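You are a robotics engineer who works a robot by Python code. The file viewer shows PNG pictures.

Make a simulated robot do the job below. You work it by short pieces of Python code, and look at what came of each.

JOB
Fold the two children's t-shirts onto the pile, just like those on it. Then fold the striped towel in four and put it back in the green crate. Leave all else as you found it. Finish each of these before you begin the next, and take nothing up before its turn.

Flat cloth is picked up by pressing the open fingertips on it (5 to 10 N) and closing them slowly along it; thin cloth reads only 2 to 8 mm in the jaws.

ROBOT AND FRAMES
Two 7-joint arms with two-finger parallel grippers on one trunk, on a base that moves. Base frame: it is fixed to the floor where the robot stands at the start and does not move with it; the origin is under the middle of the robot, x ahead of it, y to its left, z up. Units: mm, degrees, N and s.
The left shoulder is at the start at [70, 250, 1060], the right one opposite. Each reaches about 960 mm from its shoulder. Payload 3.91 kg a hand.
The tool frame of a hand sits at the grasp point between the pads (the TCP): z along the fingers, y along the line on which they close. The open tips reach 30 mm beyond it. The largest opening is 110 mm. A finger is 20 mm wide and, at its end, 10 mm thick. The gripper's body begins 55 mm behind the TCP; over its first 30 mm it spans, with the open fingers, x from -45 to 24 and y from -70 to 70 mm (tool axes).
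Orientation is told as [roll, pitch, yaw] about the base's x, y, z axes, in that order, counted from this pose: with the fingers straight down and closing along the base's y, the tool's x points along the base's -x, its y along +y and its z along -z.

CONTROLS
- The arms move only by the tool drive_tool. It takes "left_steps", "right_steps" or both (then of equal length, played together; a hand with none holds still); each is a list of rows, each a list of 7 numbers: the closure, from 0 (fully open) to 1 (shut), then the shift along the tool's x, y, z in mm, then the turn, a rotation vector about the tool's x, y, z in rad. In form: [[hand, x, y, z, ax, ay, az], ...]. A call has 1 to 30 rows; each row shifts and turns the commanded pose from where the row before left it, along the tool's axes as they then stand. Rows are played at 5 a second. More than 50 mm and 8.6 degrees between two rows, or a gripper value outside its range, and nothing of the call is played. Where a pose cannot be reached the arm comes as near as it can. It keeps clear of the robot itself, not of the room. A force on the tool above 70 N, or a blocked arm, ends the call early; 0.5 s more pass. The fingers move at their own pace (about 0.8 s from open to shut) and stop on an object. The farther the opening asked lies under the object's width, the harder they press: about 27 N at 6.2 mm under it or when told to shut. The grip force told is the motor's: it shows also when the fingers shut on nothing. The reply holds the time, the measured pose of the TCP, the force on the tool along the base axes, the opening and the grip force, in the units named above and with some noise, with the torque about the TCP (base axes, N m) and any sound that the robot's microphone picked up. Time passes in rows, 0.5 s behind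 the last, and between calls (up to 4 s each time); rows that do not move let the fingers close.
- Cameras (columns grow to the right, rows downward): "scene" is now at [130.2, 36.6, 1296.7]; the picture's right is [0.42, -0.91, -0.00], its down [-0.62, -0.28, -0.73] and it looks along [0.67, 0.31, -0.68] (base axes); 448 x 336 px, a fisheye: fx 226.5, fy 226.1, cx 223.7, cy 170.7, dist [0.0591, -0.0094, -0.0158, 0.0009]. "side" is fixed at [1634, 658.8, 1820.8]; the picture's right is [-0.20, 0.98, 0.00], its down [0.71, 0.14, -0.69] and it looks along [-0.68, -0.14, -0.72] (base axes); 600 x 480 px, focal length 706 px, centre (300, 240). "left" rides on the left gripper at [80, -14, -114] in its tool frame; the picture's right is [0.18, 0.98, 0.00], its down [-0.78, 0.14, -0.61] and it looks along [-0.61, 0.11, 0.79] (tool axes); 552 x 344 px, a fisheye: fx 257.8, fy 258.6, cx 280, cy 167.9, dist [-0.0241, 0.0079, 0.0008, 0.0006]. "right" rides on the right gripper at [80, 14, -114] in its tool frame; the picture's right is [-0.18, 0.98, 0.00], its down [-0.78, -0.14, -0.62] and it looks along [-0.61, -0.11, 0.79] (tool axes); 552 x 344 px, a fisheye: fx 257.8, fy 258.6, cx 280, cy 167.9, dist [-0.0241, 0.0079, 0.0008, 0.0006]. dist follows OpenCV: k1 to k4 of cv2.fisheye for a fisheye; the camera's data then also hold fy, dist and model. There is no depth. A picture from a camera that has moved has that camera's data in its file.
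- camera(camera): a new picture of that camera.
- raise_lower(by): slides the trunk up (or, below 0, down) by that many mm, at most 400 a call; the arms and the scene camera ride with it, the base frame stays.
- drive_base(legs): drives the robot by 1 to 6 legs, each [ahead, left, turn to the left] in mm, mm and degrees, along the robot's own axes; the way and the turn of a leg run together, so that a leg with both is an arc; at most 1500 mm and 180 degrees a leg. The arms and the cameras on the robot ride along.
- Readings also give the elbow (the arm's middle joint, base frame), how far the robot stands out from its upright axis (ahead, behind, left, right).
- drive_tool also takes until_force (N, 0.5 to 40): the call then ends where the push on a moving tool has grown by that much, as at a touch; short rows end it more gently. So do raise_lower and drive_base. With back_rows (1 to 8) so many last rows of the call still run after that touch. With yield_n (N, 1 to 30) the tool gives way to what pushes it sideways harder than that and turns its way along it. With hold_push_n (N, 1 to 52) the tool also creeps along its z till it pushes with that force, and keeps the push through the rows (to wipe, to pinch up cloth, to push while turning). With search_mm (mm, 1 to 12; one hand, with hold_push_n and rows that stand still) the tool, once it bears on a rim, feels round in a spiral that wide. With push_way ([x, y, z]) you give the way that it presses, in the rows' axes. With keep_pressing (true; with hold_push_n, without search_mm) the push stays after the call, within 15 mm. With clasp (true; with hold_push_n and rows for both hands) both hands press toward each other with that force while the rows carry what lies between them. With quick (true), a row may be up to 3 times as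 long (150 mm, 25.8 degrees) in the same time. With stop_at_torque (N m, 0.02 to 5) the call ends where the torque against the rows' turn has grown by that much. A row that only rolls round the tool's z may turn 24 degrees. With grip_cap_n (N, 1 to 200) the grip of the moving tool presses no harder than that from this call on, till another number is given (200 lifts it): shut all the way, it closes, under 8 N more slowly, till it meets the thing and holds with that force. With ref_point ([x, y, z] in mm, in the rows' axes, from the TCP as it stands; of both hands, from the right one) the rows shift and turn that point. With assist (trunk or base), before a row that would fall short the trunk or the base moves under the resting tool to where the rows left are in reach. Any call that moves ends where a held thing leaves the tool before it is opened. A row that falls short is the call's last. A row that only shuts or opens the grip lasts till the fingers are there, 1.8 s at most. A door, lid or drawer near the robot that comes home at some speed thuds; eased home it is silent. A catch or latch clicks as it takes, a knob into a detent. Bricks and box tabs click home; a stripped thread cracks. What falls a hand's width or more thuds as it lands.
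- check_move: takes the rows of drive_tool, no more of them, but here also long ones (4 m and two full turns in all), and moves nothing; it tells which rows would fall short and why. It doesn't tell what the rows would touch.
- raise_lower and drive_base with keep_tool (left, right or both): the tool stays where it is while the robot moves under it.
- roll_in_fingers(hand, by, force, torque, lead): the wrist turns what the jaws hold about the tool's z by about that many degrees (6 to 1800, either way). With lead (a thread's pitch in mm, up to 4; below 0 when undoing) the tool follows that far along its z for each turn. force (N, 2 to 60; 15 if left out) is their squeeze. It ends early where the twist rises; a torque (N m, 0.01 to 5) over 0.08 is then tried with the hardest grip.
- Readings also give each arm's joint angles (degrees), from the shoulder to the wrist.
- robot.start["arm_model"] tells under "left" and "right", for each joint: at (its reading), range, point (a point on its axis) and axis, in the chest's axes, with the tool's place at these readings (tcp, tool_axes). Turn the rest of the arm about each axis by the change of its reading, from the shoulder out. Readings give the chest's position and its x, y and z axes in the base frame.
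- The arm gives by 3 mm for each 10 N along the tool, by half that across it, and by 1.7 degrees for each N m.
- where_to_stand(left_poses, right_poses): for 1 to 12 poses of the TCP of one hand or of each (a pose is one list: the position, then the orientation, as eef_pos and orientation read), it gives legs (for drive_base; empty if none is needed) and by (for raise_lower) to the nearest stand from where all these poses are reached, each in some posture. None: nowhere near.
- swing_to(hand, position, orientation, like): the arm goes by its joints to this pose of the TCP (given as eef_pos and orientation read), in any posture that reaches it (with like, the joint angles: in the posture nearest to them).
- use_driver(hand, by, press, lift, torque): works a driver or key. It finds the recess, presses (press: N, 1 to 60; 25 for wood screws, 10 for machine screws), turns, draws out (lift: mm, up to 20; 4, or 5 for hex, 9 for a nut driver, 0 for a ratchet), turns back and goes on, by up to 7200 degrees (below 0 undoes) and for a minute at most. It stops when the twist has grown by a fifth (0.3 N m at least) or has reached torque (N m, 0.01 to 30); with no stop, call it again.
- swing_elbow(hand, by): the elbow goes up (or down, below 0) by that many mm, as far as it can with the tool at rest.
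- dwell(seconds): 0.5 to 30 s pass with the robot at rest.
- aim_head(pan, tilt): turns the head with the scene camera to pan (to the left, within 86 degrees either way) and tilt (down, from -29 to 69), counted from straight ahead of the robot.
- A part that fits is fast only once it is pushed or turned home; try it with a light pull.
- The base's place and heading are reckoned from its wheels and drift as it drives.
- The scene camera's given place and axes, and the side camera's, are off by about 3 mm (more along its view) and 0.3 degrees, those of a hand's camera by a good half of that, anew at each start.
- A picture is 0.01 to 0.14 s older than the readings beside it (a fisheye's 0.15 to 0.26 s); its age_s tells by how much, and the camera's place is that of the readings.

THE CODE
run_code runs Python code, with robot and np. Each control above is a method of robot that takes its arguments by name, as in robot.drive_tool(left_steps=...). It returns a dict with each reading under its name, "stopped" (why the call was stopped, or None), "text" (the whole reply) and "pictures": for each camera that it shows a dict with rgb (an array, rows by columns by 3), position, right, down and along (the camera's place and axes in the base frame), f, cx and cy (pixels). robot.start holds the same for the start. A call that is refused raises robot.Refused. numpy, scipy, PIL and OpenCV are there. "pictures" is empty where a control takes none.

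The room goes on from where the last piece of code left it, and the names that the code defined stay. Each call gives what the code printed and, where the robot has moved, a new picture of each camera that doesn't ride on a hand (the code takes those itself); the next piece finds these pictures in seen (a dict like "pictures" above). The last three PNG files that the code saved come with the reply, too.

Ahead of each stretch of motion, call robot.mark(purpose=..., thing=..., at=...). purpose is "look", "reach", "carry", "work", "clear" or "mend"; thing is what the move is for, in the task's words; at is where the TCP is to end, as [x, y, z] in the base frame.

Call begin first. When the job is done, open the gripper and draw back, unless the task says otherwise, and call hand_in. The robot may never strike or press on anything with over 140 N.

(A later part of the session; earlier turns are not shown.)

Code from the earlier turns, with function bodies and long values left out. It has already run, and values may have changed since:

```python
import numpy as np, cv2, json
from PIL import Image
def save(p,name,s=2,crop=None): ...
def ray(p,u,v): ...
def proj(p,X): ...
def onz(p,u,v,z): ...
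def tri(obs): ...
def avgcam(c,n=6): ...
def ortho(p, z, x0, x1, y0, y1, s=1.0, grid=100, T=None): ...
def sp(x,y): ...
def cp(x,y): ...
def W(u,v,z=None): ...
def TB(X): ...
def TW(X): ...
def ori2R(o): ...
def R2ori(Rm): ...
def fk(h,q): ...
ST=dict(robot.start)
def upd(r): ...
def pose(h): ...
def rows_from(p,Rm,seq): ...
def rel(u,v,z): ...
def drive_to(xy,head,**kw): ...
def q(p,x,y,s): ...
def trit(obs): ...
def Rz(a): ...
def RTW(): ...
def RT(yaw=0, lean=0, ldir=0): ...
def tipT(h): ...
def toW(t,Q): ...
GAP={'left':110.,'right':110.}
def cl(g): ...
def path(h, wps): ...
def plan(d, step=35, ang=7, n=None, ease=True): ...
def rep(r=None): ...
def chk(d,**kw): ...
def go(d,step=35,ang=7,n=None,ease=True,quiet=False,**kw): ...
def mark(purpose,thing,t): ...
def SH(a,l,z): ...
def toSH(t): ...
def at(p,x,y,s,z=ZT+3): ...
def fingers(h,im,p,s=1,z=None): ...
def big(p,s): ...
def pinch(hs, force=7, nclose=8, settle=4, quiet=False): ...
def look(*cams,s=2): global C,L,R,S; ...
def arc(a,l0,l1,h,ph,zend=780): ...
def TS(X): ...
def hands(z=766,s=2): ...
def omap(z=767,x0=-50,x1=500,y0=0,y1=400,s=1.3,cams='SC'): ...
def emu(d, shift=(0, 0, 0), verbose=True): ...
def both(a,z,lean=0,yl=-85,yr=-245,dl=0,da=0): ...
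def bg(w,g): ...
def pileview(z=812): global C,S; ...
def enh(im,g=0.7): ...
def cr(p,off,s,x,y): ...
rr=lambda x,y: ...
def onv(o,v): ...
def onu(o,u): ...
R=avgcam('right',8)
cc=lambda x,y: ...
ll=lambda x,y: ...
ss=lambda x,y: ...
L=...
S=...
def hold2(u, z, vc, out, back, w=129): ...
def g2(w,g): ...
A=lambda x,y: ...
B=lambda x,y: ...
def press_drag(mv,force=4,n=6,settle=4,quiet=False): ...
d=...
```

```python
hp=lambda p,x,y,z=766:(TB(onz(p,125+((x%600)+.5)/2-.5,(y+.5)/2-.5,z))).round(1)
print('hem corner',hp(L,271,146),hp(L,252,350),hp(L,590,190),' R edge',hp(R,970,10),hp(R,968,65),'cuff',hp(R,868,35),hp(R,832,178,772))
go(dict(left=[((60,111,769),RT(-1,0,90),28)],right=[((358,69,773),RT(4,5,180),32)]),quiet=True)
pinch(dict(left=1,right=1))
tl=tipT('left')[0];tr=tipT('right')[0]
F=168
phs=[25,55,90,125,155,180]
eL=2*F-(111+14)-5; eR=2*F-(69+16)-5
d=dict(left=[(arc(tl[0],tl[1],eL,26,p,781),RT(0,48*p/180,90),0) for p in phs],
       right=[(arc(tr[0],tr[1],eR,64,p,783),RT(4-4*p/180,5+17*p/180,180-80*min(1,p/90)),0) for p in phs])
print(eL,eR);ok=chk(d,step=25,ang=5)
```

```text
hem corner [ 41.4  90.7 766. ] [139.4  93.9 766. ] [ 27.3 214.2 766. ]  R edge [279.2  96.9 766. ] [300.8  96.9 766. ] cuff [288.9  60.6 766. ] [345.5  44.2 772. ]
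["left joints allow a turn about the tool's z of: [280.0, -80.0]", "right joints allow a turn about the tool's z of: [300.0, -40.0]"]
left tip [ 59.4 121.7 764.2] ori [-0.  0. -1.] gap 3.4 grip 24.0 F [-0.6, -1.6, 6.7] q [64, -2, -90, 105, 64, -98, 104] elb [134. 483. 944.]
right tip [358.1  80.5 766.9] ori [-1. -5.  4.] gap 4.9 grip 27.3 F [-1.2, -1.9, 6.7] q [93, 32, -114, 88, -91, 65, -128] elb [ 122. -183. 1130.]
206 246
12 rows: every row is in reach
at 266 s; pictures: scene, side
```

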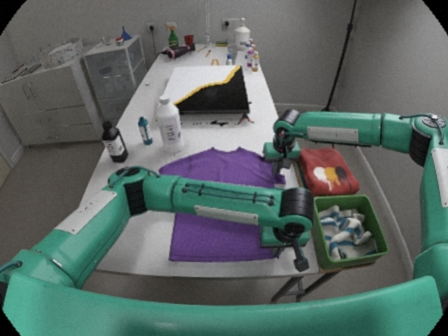

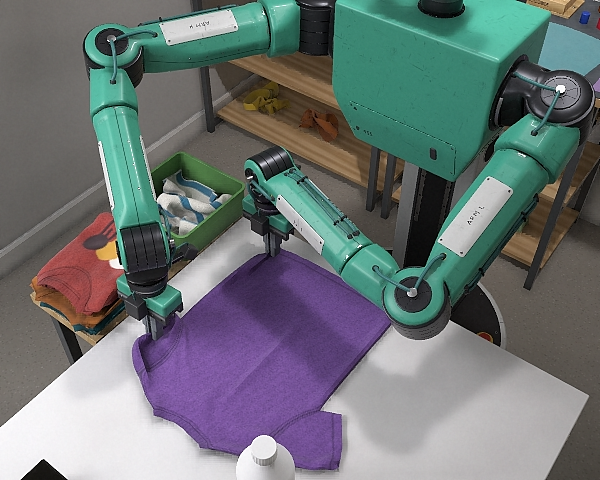

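```python
mark('work','purple t-shirt: fold the right side in',(358,246,783))
d=dict(left=[(arc(tl[0],tl[1],eL-4,26,p,781),RT(0,42*p/180,90),0) for p in phs],
       right=[(arc(tr[0],tr[1],eR-6,64,p,785),RT(4-4*p/180,5+17*p/180,180-80*min(1,p/90)),0) for p in phs])
go(d,step=22,ang=4.5)
look('c','s','l','r');hands(770)
omap(z=770,x0=-20,x1=540,y0=-20,y1=600,s=1.3,cams='SC')
```

```text
["left joints allow a turn about the tool's z of: [360.0, -130.0]", "right joints allow a turn about the tool's z of: [280.0, -50.0]"]
left tip [ 60.4 203.  778.1] ori [-42.  -0.   0.] gap 3.4 grip 23.3 F [0.4, 0.2, 0.3] q [48, 33, -80, 129, 54, -58, 89] elb [ 35. 715. 890.]
right tip [357.7 240.5 782.2] ori [-22.  -4.   1.] gap 4.6 grip 27.0 F [-0.1, -0.4, 0.2] q [93, 2, -117, 70, -89, 84, -112] elb [ 174.   22. 1135.]
at 270 s; pictures: scene, side, r.png, h.png, o.png
```

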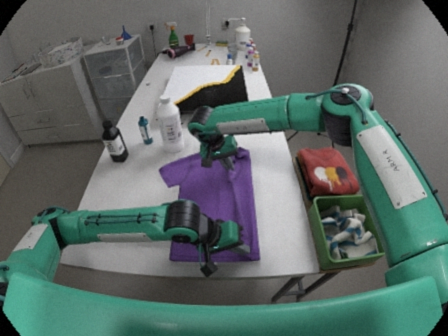

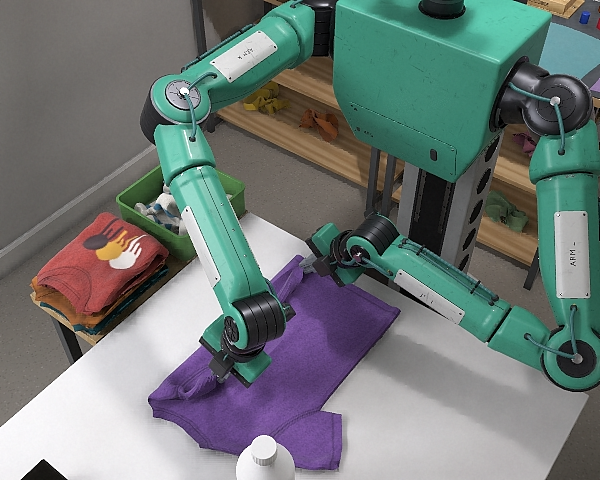

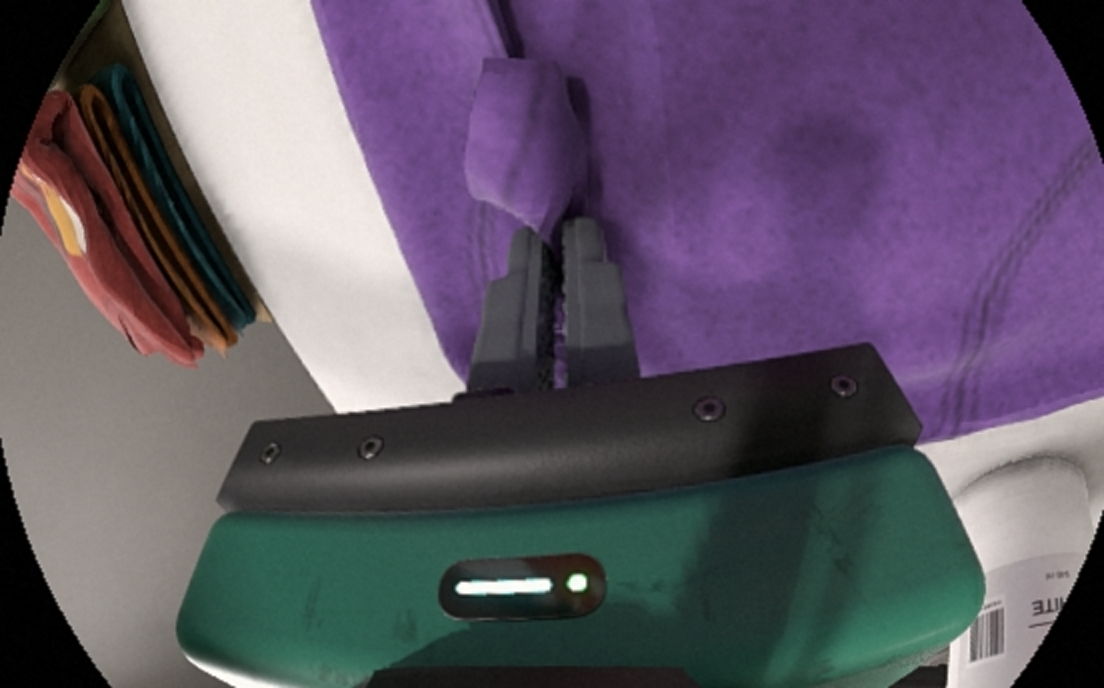

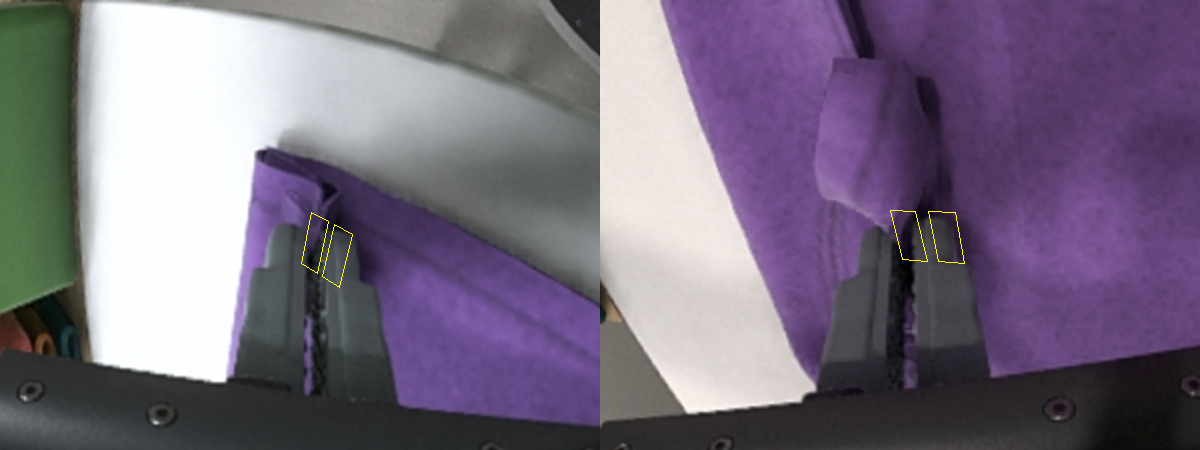

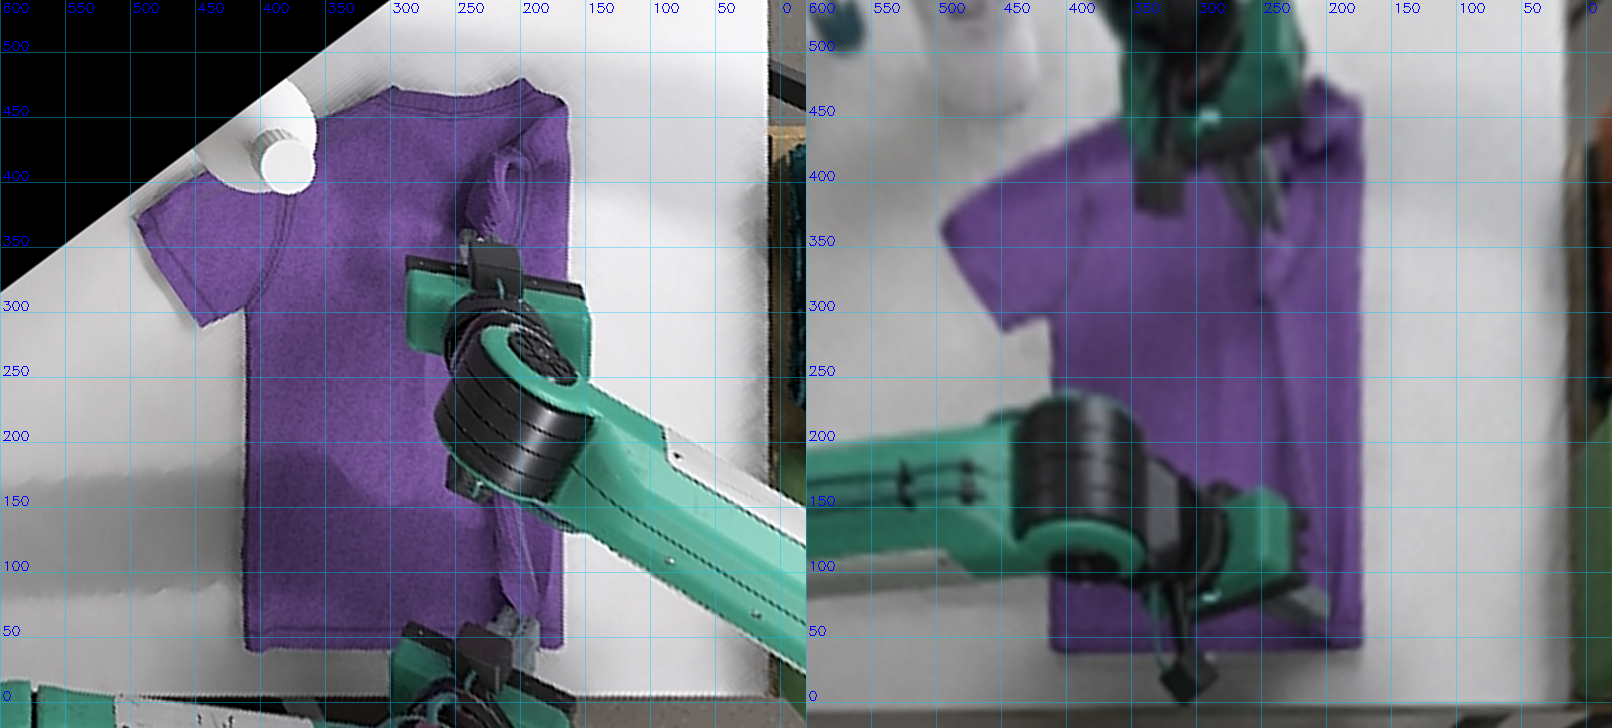

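```python
mark('clear','purple t-shirt: right side',(358,320,800))
d=dict(left=[((60,209,783),RT(0,38,90),20),((60,222,779),RT(0,22,90),24),((60,245,776),RT(0,12,90),24),((62,275,790),RT(0,8,90),26),((90,340,825),RT(0,6,90),28)],
       right=[((358,244,785),RT(0,20,100),22),((358,262,779),RT(0,12,110),24),((358,292,774),RT(0,8,130),24),((358,322,775),RT(0,8,150),24),((345,330,812),RT(0,8,170),28)])
if chk(d,step=22,ang=5): go(d,step=22,ang=5)
look('c','s','l','r');hands(770)
omap(z=770,x0=-20,x1=540,y0=-20,y1=600,s=1.3,cams='SC')
```

```text
13 rows: every row is in reach
["left joints allow a turn about the tool's z of: [270.0, -80.0]", "right joints allow a turn about the tool's z of: [280.0, -60.0]"]
left tip [ 89.7 340.  825.6] ori [-6. -0. -0.] gap 26.2 grip 0.0 F [0.0, 0.0, -0.3] q [66, 35, -79, 132, 72, -94, 93] elb [ 87. 729. 987.]
right tip [345.1 330.7 812.7] ori [-2. -8. -0.] gap 27.7 grip 0.0 F [0.1, -0.4, 0.0] q [94, 4, -109, 76, -91, 72, -106] elb [ 175.    8. 1140.]
at 273 s; pictures: scene, side, r.png, h.png, o.png
```

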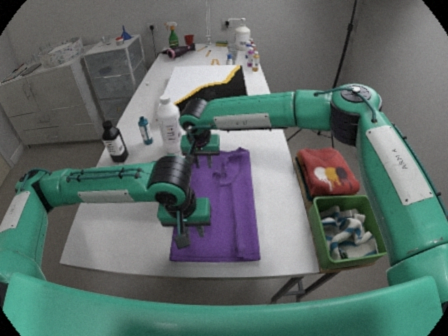

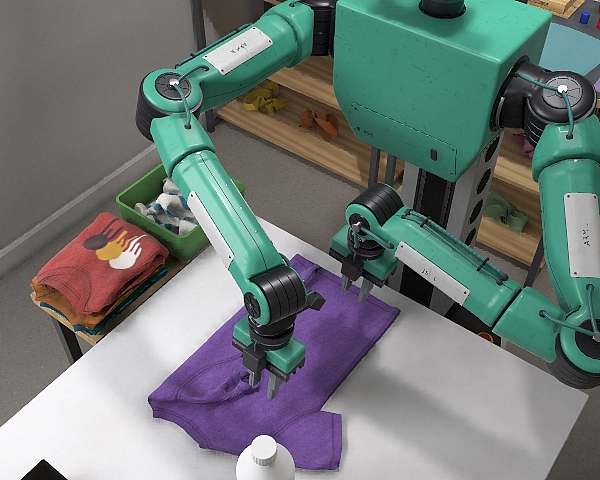

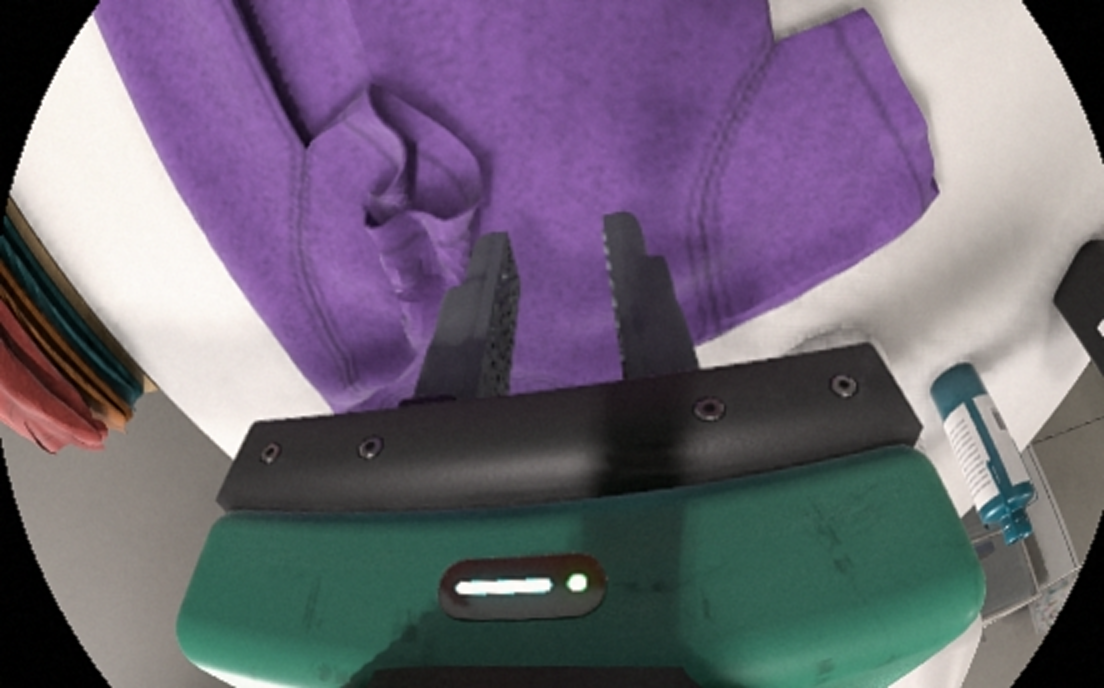

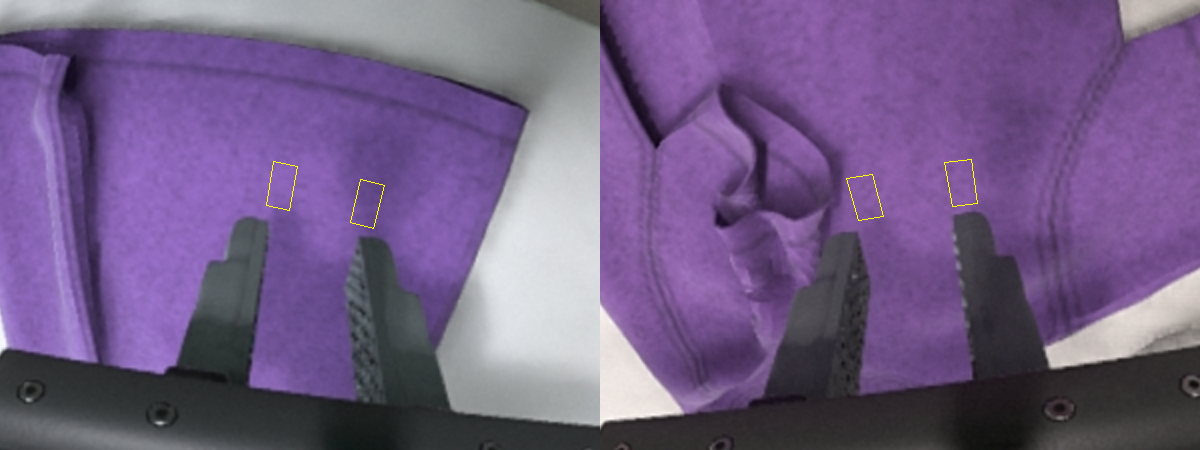

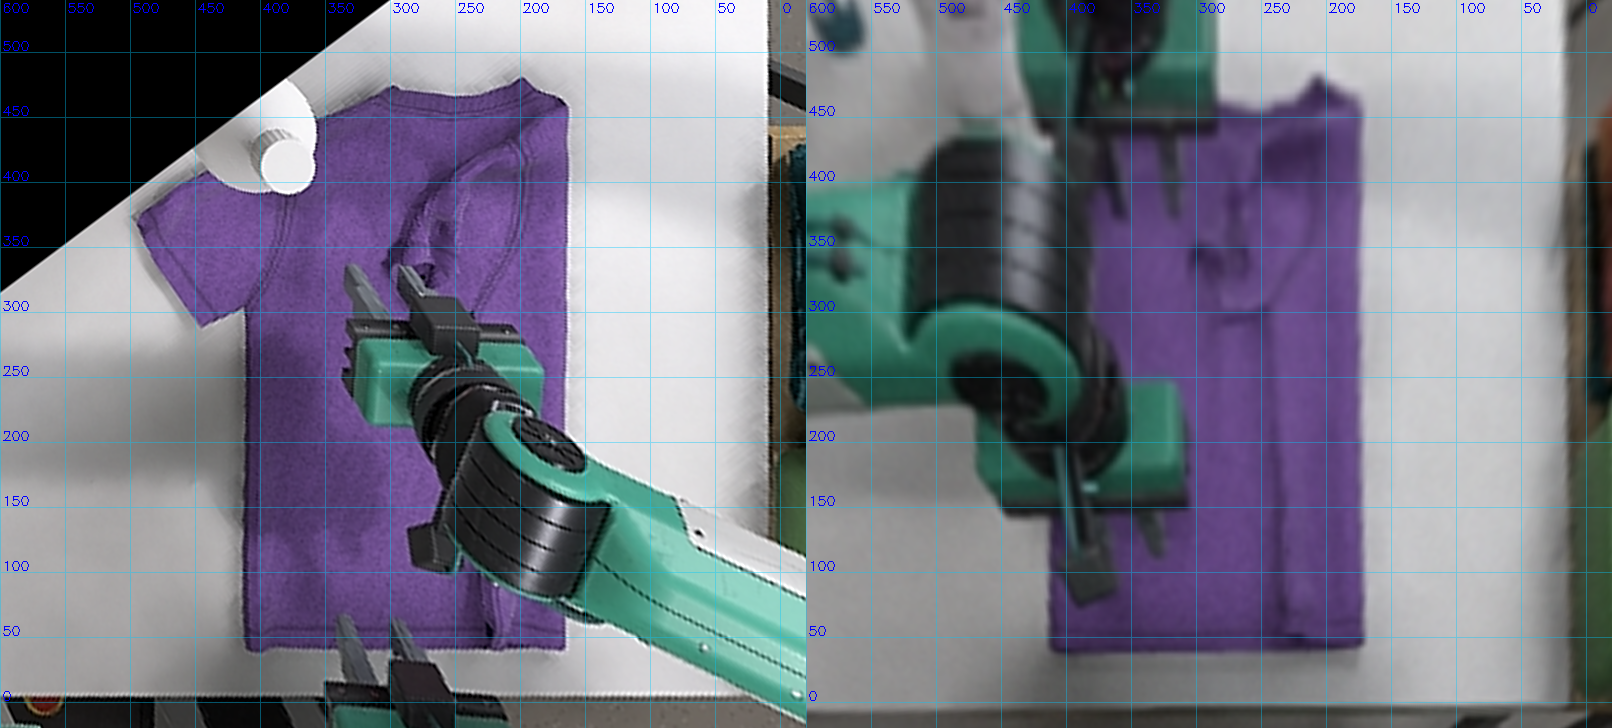

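```python
save(enh(S['rgb'],.55),'a.png',9,crop=(170,335,280,435))
save(enh(R['rgb'],.6),'b.png',5,crop=(110,20,290,220))
Image.fromarray(np.hstack([enh(ortho(p,778,250,480,150,350,3.5,50,TS),.6) for p in (S,R)])).save('o.png')
```

```text
at 273 s; pictures: a.png, b.png, o.png
```

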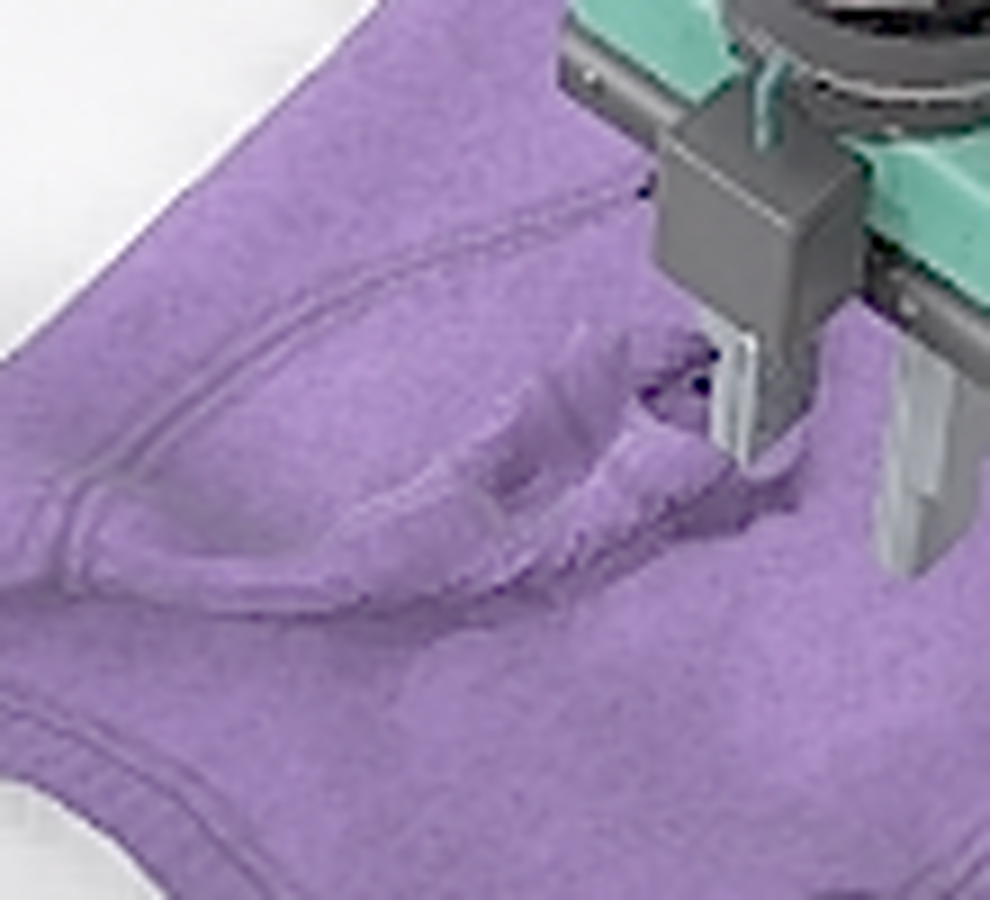

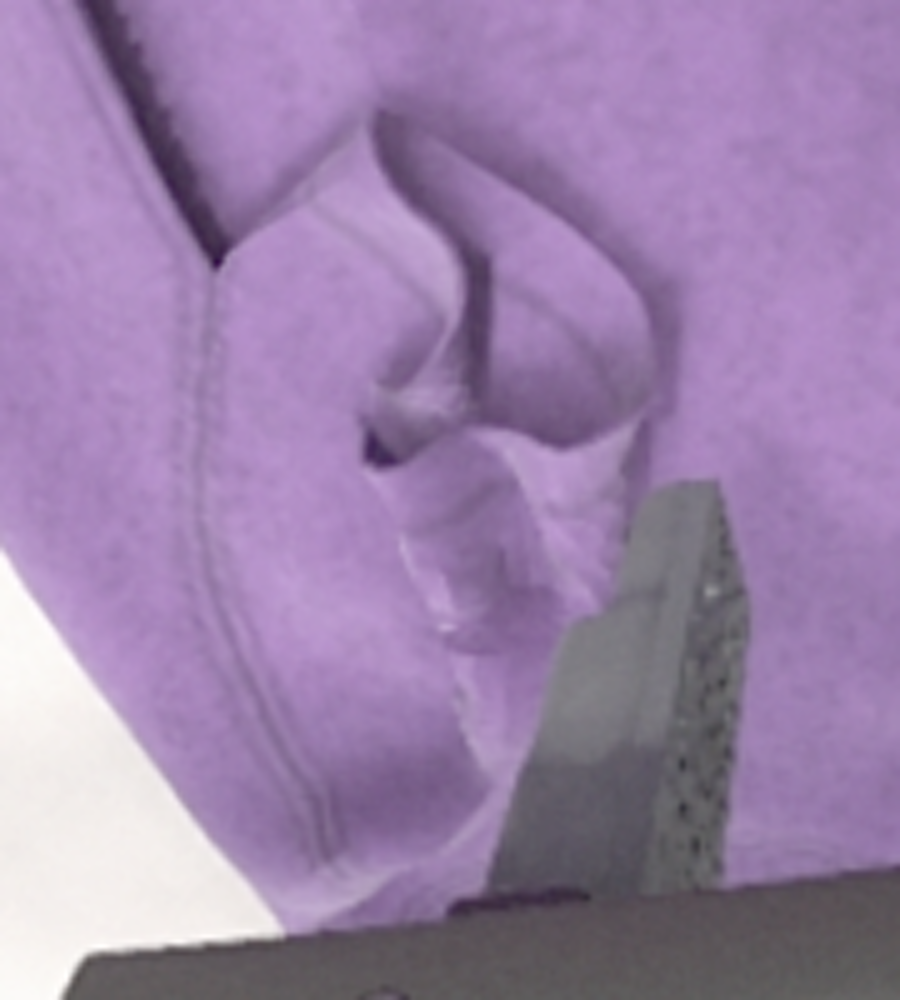

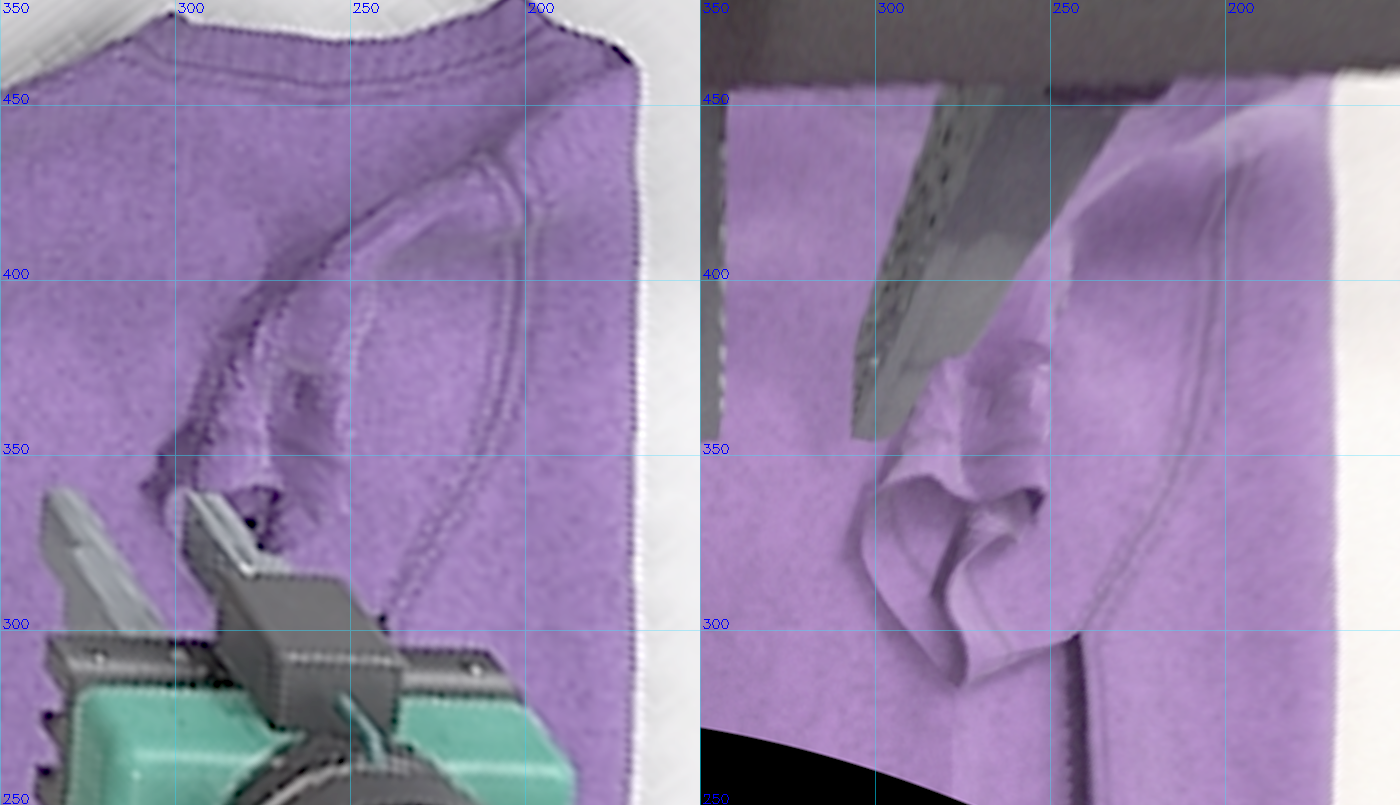

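```python
mark('work','purple t-shirt: wipe the right sleeve flat',(378,335,775))
d=dict(right=[((332,262,818),RT(6,8,180),18),((328,222,798),RT(10,6,180),16),((331,226,776),RT(10,6,180),16),((350,272,774.5),RT(10,6,180),16),((376,332,774),RT(10,8,180),16),((376,345,795),RT(8,8,180),18),((335,335,825),RT(4,8,180),24)],
       left=[((95,370,828),RT(0,6,100),28),((100,395,830),RT(0,6,110),28),((104,410,830),RT(0,6,115),28),((112,440,830),RT(0,6,125),28),((125,480,830),RT(0,6,140),28),((135,500,830),RT(0,6,150),28),((165,530,830),RT(0,6,160),28)])
if chk(d,step=24): go(d,step=24)
look('c','s','l','r')
Image.fromarray(np.hstack([enh(ortho(p,775,250,480,150,350,3.5,50,TS),.6) for p in (S,R)])).save('o.png')
```

```text
16 rows: every row is in reach
["left joints allow a turn about the tool's z of: [240.0, -110.0]", "right joints allow a turn about the tool's z of: [280.0, -60.0]"]
left tip [165.1 530.3 830.3] ori [-2. -5. -0.] gap 26.2 grip 0.0 F [-0.2, 0.0, -0.2] q [66, 62, -75, 128, 73, -88, 64] elb [ -36.  862. 1045.]
right tip [334.9 334.9 824.3] ori [-0. -8.  4.] gap 22.8 grip 0.1 F [0.0, -0.4, 0.2] q [95, 5, -108, 79, -90, 71, -110] elb [1.740e+02 1.000e+00 1.149e+03]
at 276 s; pictures: scene, side, l.png, r.png, o.png
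```

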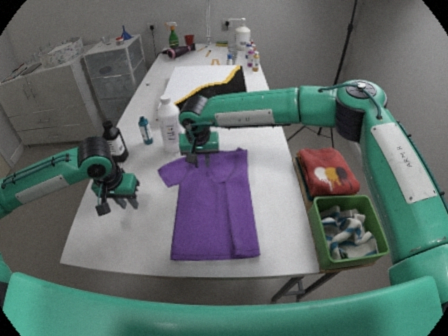

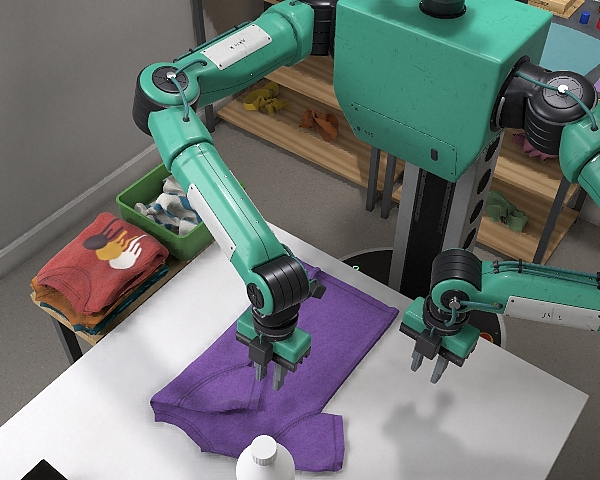

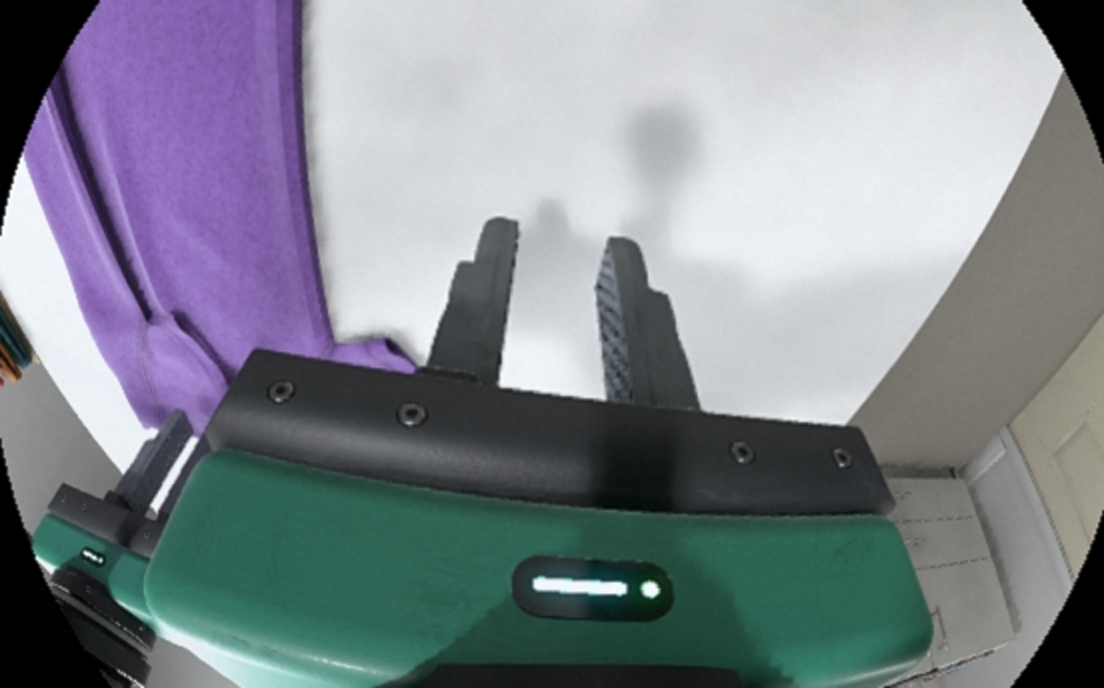

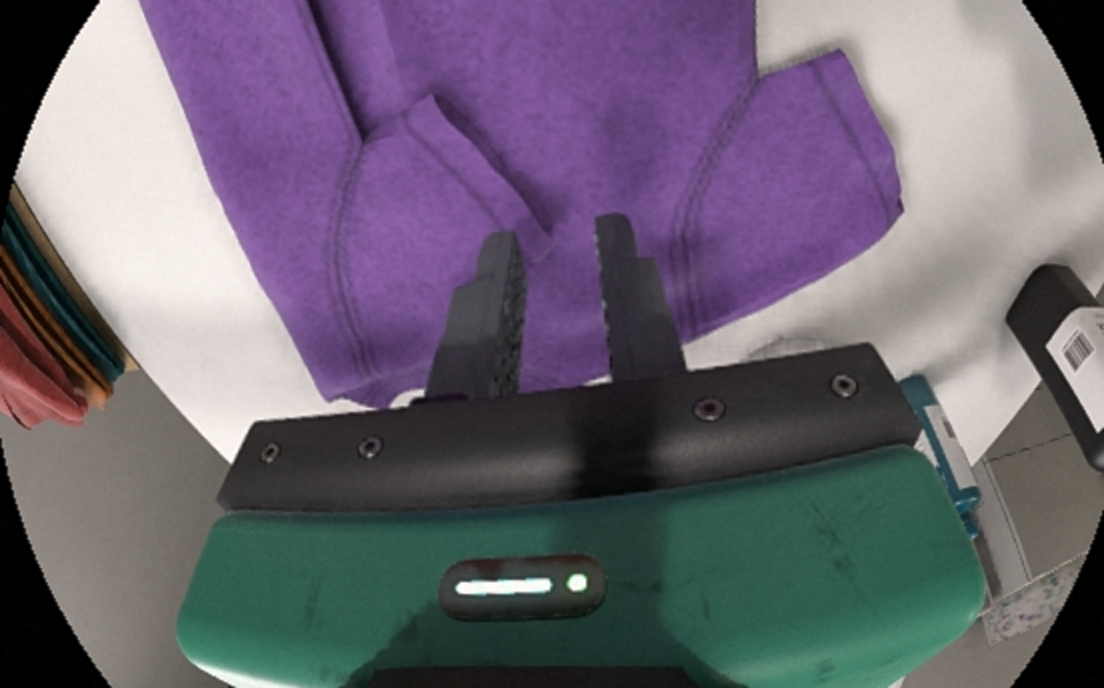

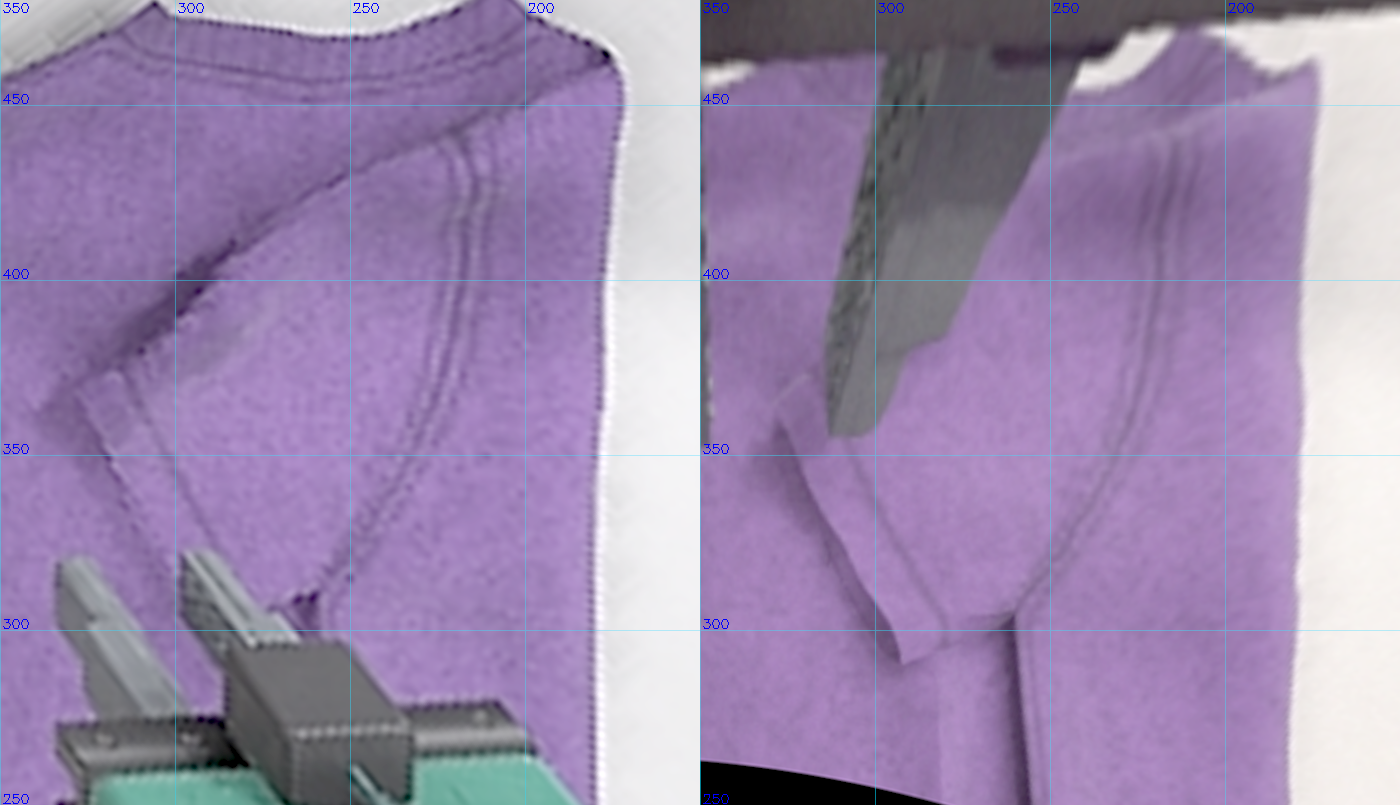

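```python
mark('reach','purple t-shirt: left sleeve and hem corner',(360,478,808))
d=dict(right=[((200,340,828),RT(2,6,200),28),((62,388,810),RT(0,4,-100),28)],
       left=[((255,540,830),RT(0,6,170),28),((356,480,812),RT(0,6,180),28)])
if chk(d): go(d)
look('c','s','l','r');hands(766)
omap(z=770,x0=-20,x1=540,y0=-20,y1=600,s=1.3,cams='SC')
```

```text
10 rows: every row is in reach
["left joints allow a turn about the tool's z of: [220.0, -140.0]", "right joints allow a turn about the tool's z of: [240.0, -100.0]"]
left tip [355.9 480.9 812.1] ori [-0. -6.  0.] gap 26.2 grip 0.0 F [-0.1, 0.1, 0.0] q [72, 40, -77, 93, 72, -88, 51] elb [  81.  757. 1026.]
right tip [ 61.6 388.1 810.7] ori [ 4. -1. -0.] gap 28.9 grip 0.1 F [-0.1, -0.4, 0.3] q [95, -1, -107, 113, -95, 69, -66] elb [ 173.   41. 1147.]
at 279 s; pictures: scene, side, r.png, h.png, o.png
```

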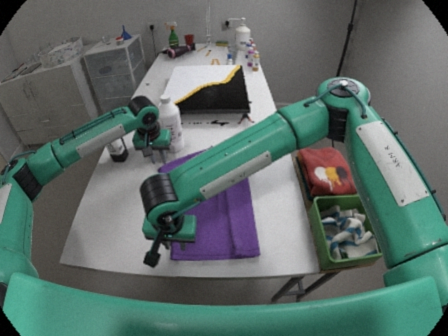

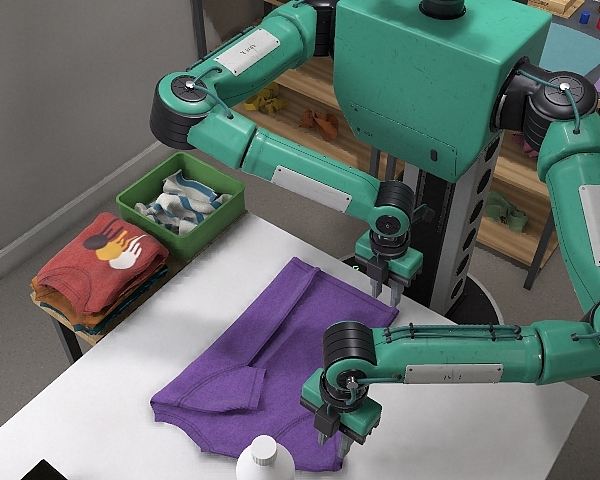

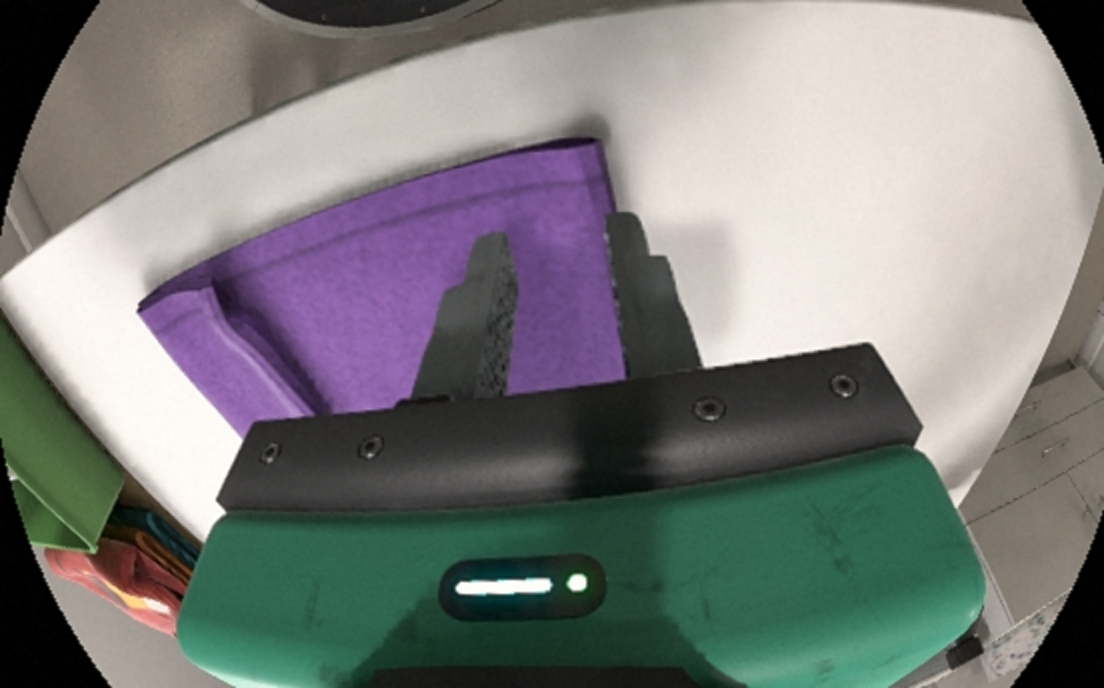

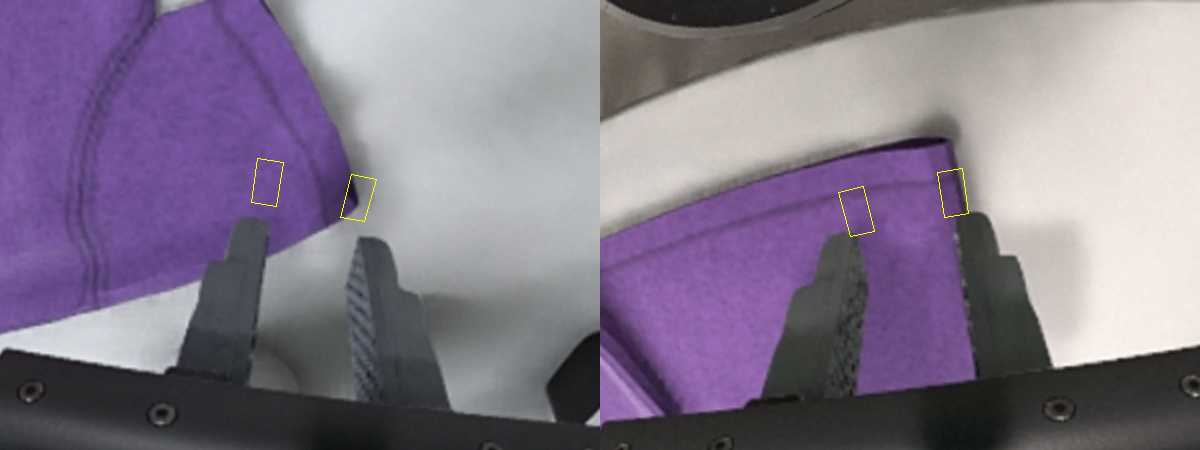

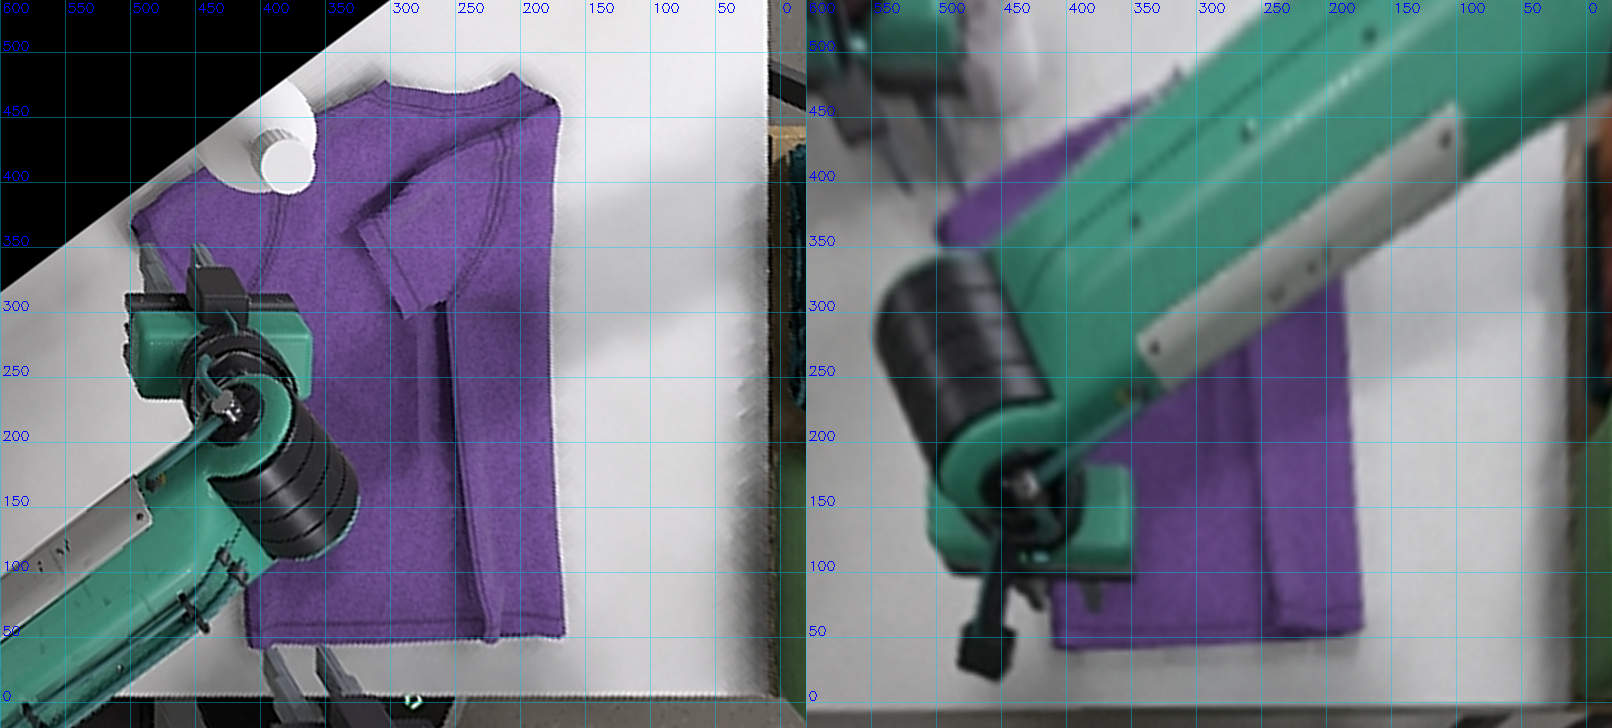

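```python
print('R cam: corner',hp(R,950,141),at(R,140,307,2,770),at(R,243,436,2,770),'L cam tip',hp(L,358,205),hp(L,158,15))
go(dict(left=[((357,476,769),RT(0,5,180),28)],right=[((64,386,772),RT(1,0,-90),28)]),quiet=True)
pinch(dict(left=-1,right=-1))
tl=tipT('left')[0];tr=tipT('right')[0]
mark('work','purple t-shirt: fold the left side in',(358,242,785))
d=dict(right=[(arc(tr[0],tr[1],310,22,p,783),RT(1,42*p/180,-90),0) for p in phs],
       left=[(arc(tl[0]+2*p/180,tl[1],243,86,p,788),RT(0,5+19*p/180,180+80*min(1,p/90)),0) for p in phs])
if chk(d,step=25,ang=4.5) and min(ST['left_finger_gap'],ST['right_finger_gap'])>1.5: go(d,step=25,ang=4.5)
look('c','s','l','r');hands(770)
omap(z=770,x0=-20,x1=540,y0=-20,y1=600,s=1.3,cams='SC')
```

```text
R cam: corner [ 40.  409.6 766. ] [ 54.2 165.9 770. ] [155.8 175.9 770. ] L cam tip [358.9 499.9 766. ] [294.7 415.5 766. ]
["left joints allow a turn about the tool's z of: [220.0, -150.0]", "right joints allow a turn about the tool's z of: [260.0, -100.0]"]
left tip [358.4 465.2 764.2] ori [ 0. -5. -0.] gap 2.3 grip 20.2 F [0.3, 2.0, 6.7] q [70, 37, -80, 89, 69, -84, 52] elb [  89.  738. 1007.]
right tip [ 64.1 376.2 764.8] ori [0. 0. 1.] gap 4.2 grip 3.1 F [0.8, 1.5, 7.1] q [91, -2, -112, 109, -96, 68, -69] elb [ 174.   47. 1122.]
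15 rows: every row is in reach
["left joints allow a turn about the tool's z of: [230.0, -120.0]", "right joints allow a turn about the tool's z of: [310.0, -150.0]"]
left tip [361.3 242.3 785.8] ori [24. -4. -1.] gap 2.3 grip 20.1 F [-0.4, -0.2, 0.1] q [79, -2, -93, 61, 67, -102, 64] elb [ 166.  477. 1042.]
right tip [ 64.8 308.8 781.3] ori [42. -1.  1.] gap 1.5 grip 27.2 F [0.1, -0.7, 0.5] q [79, 33, -112, 129, -128, 35, -72] elb [ 111. -189. 1050.]
at 287 s; pictures: scene, side, r.png, h.png, o.png
```

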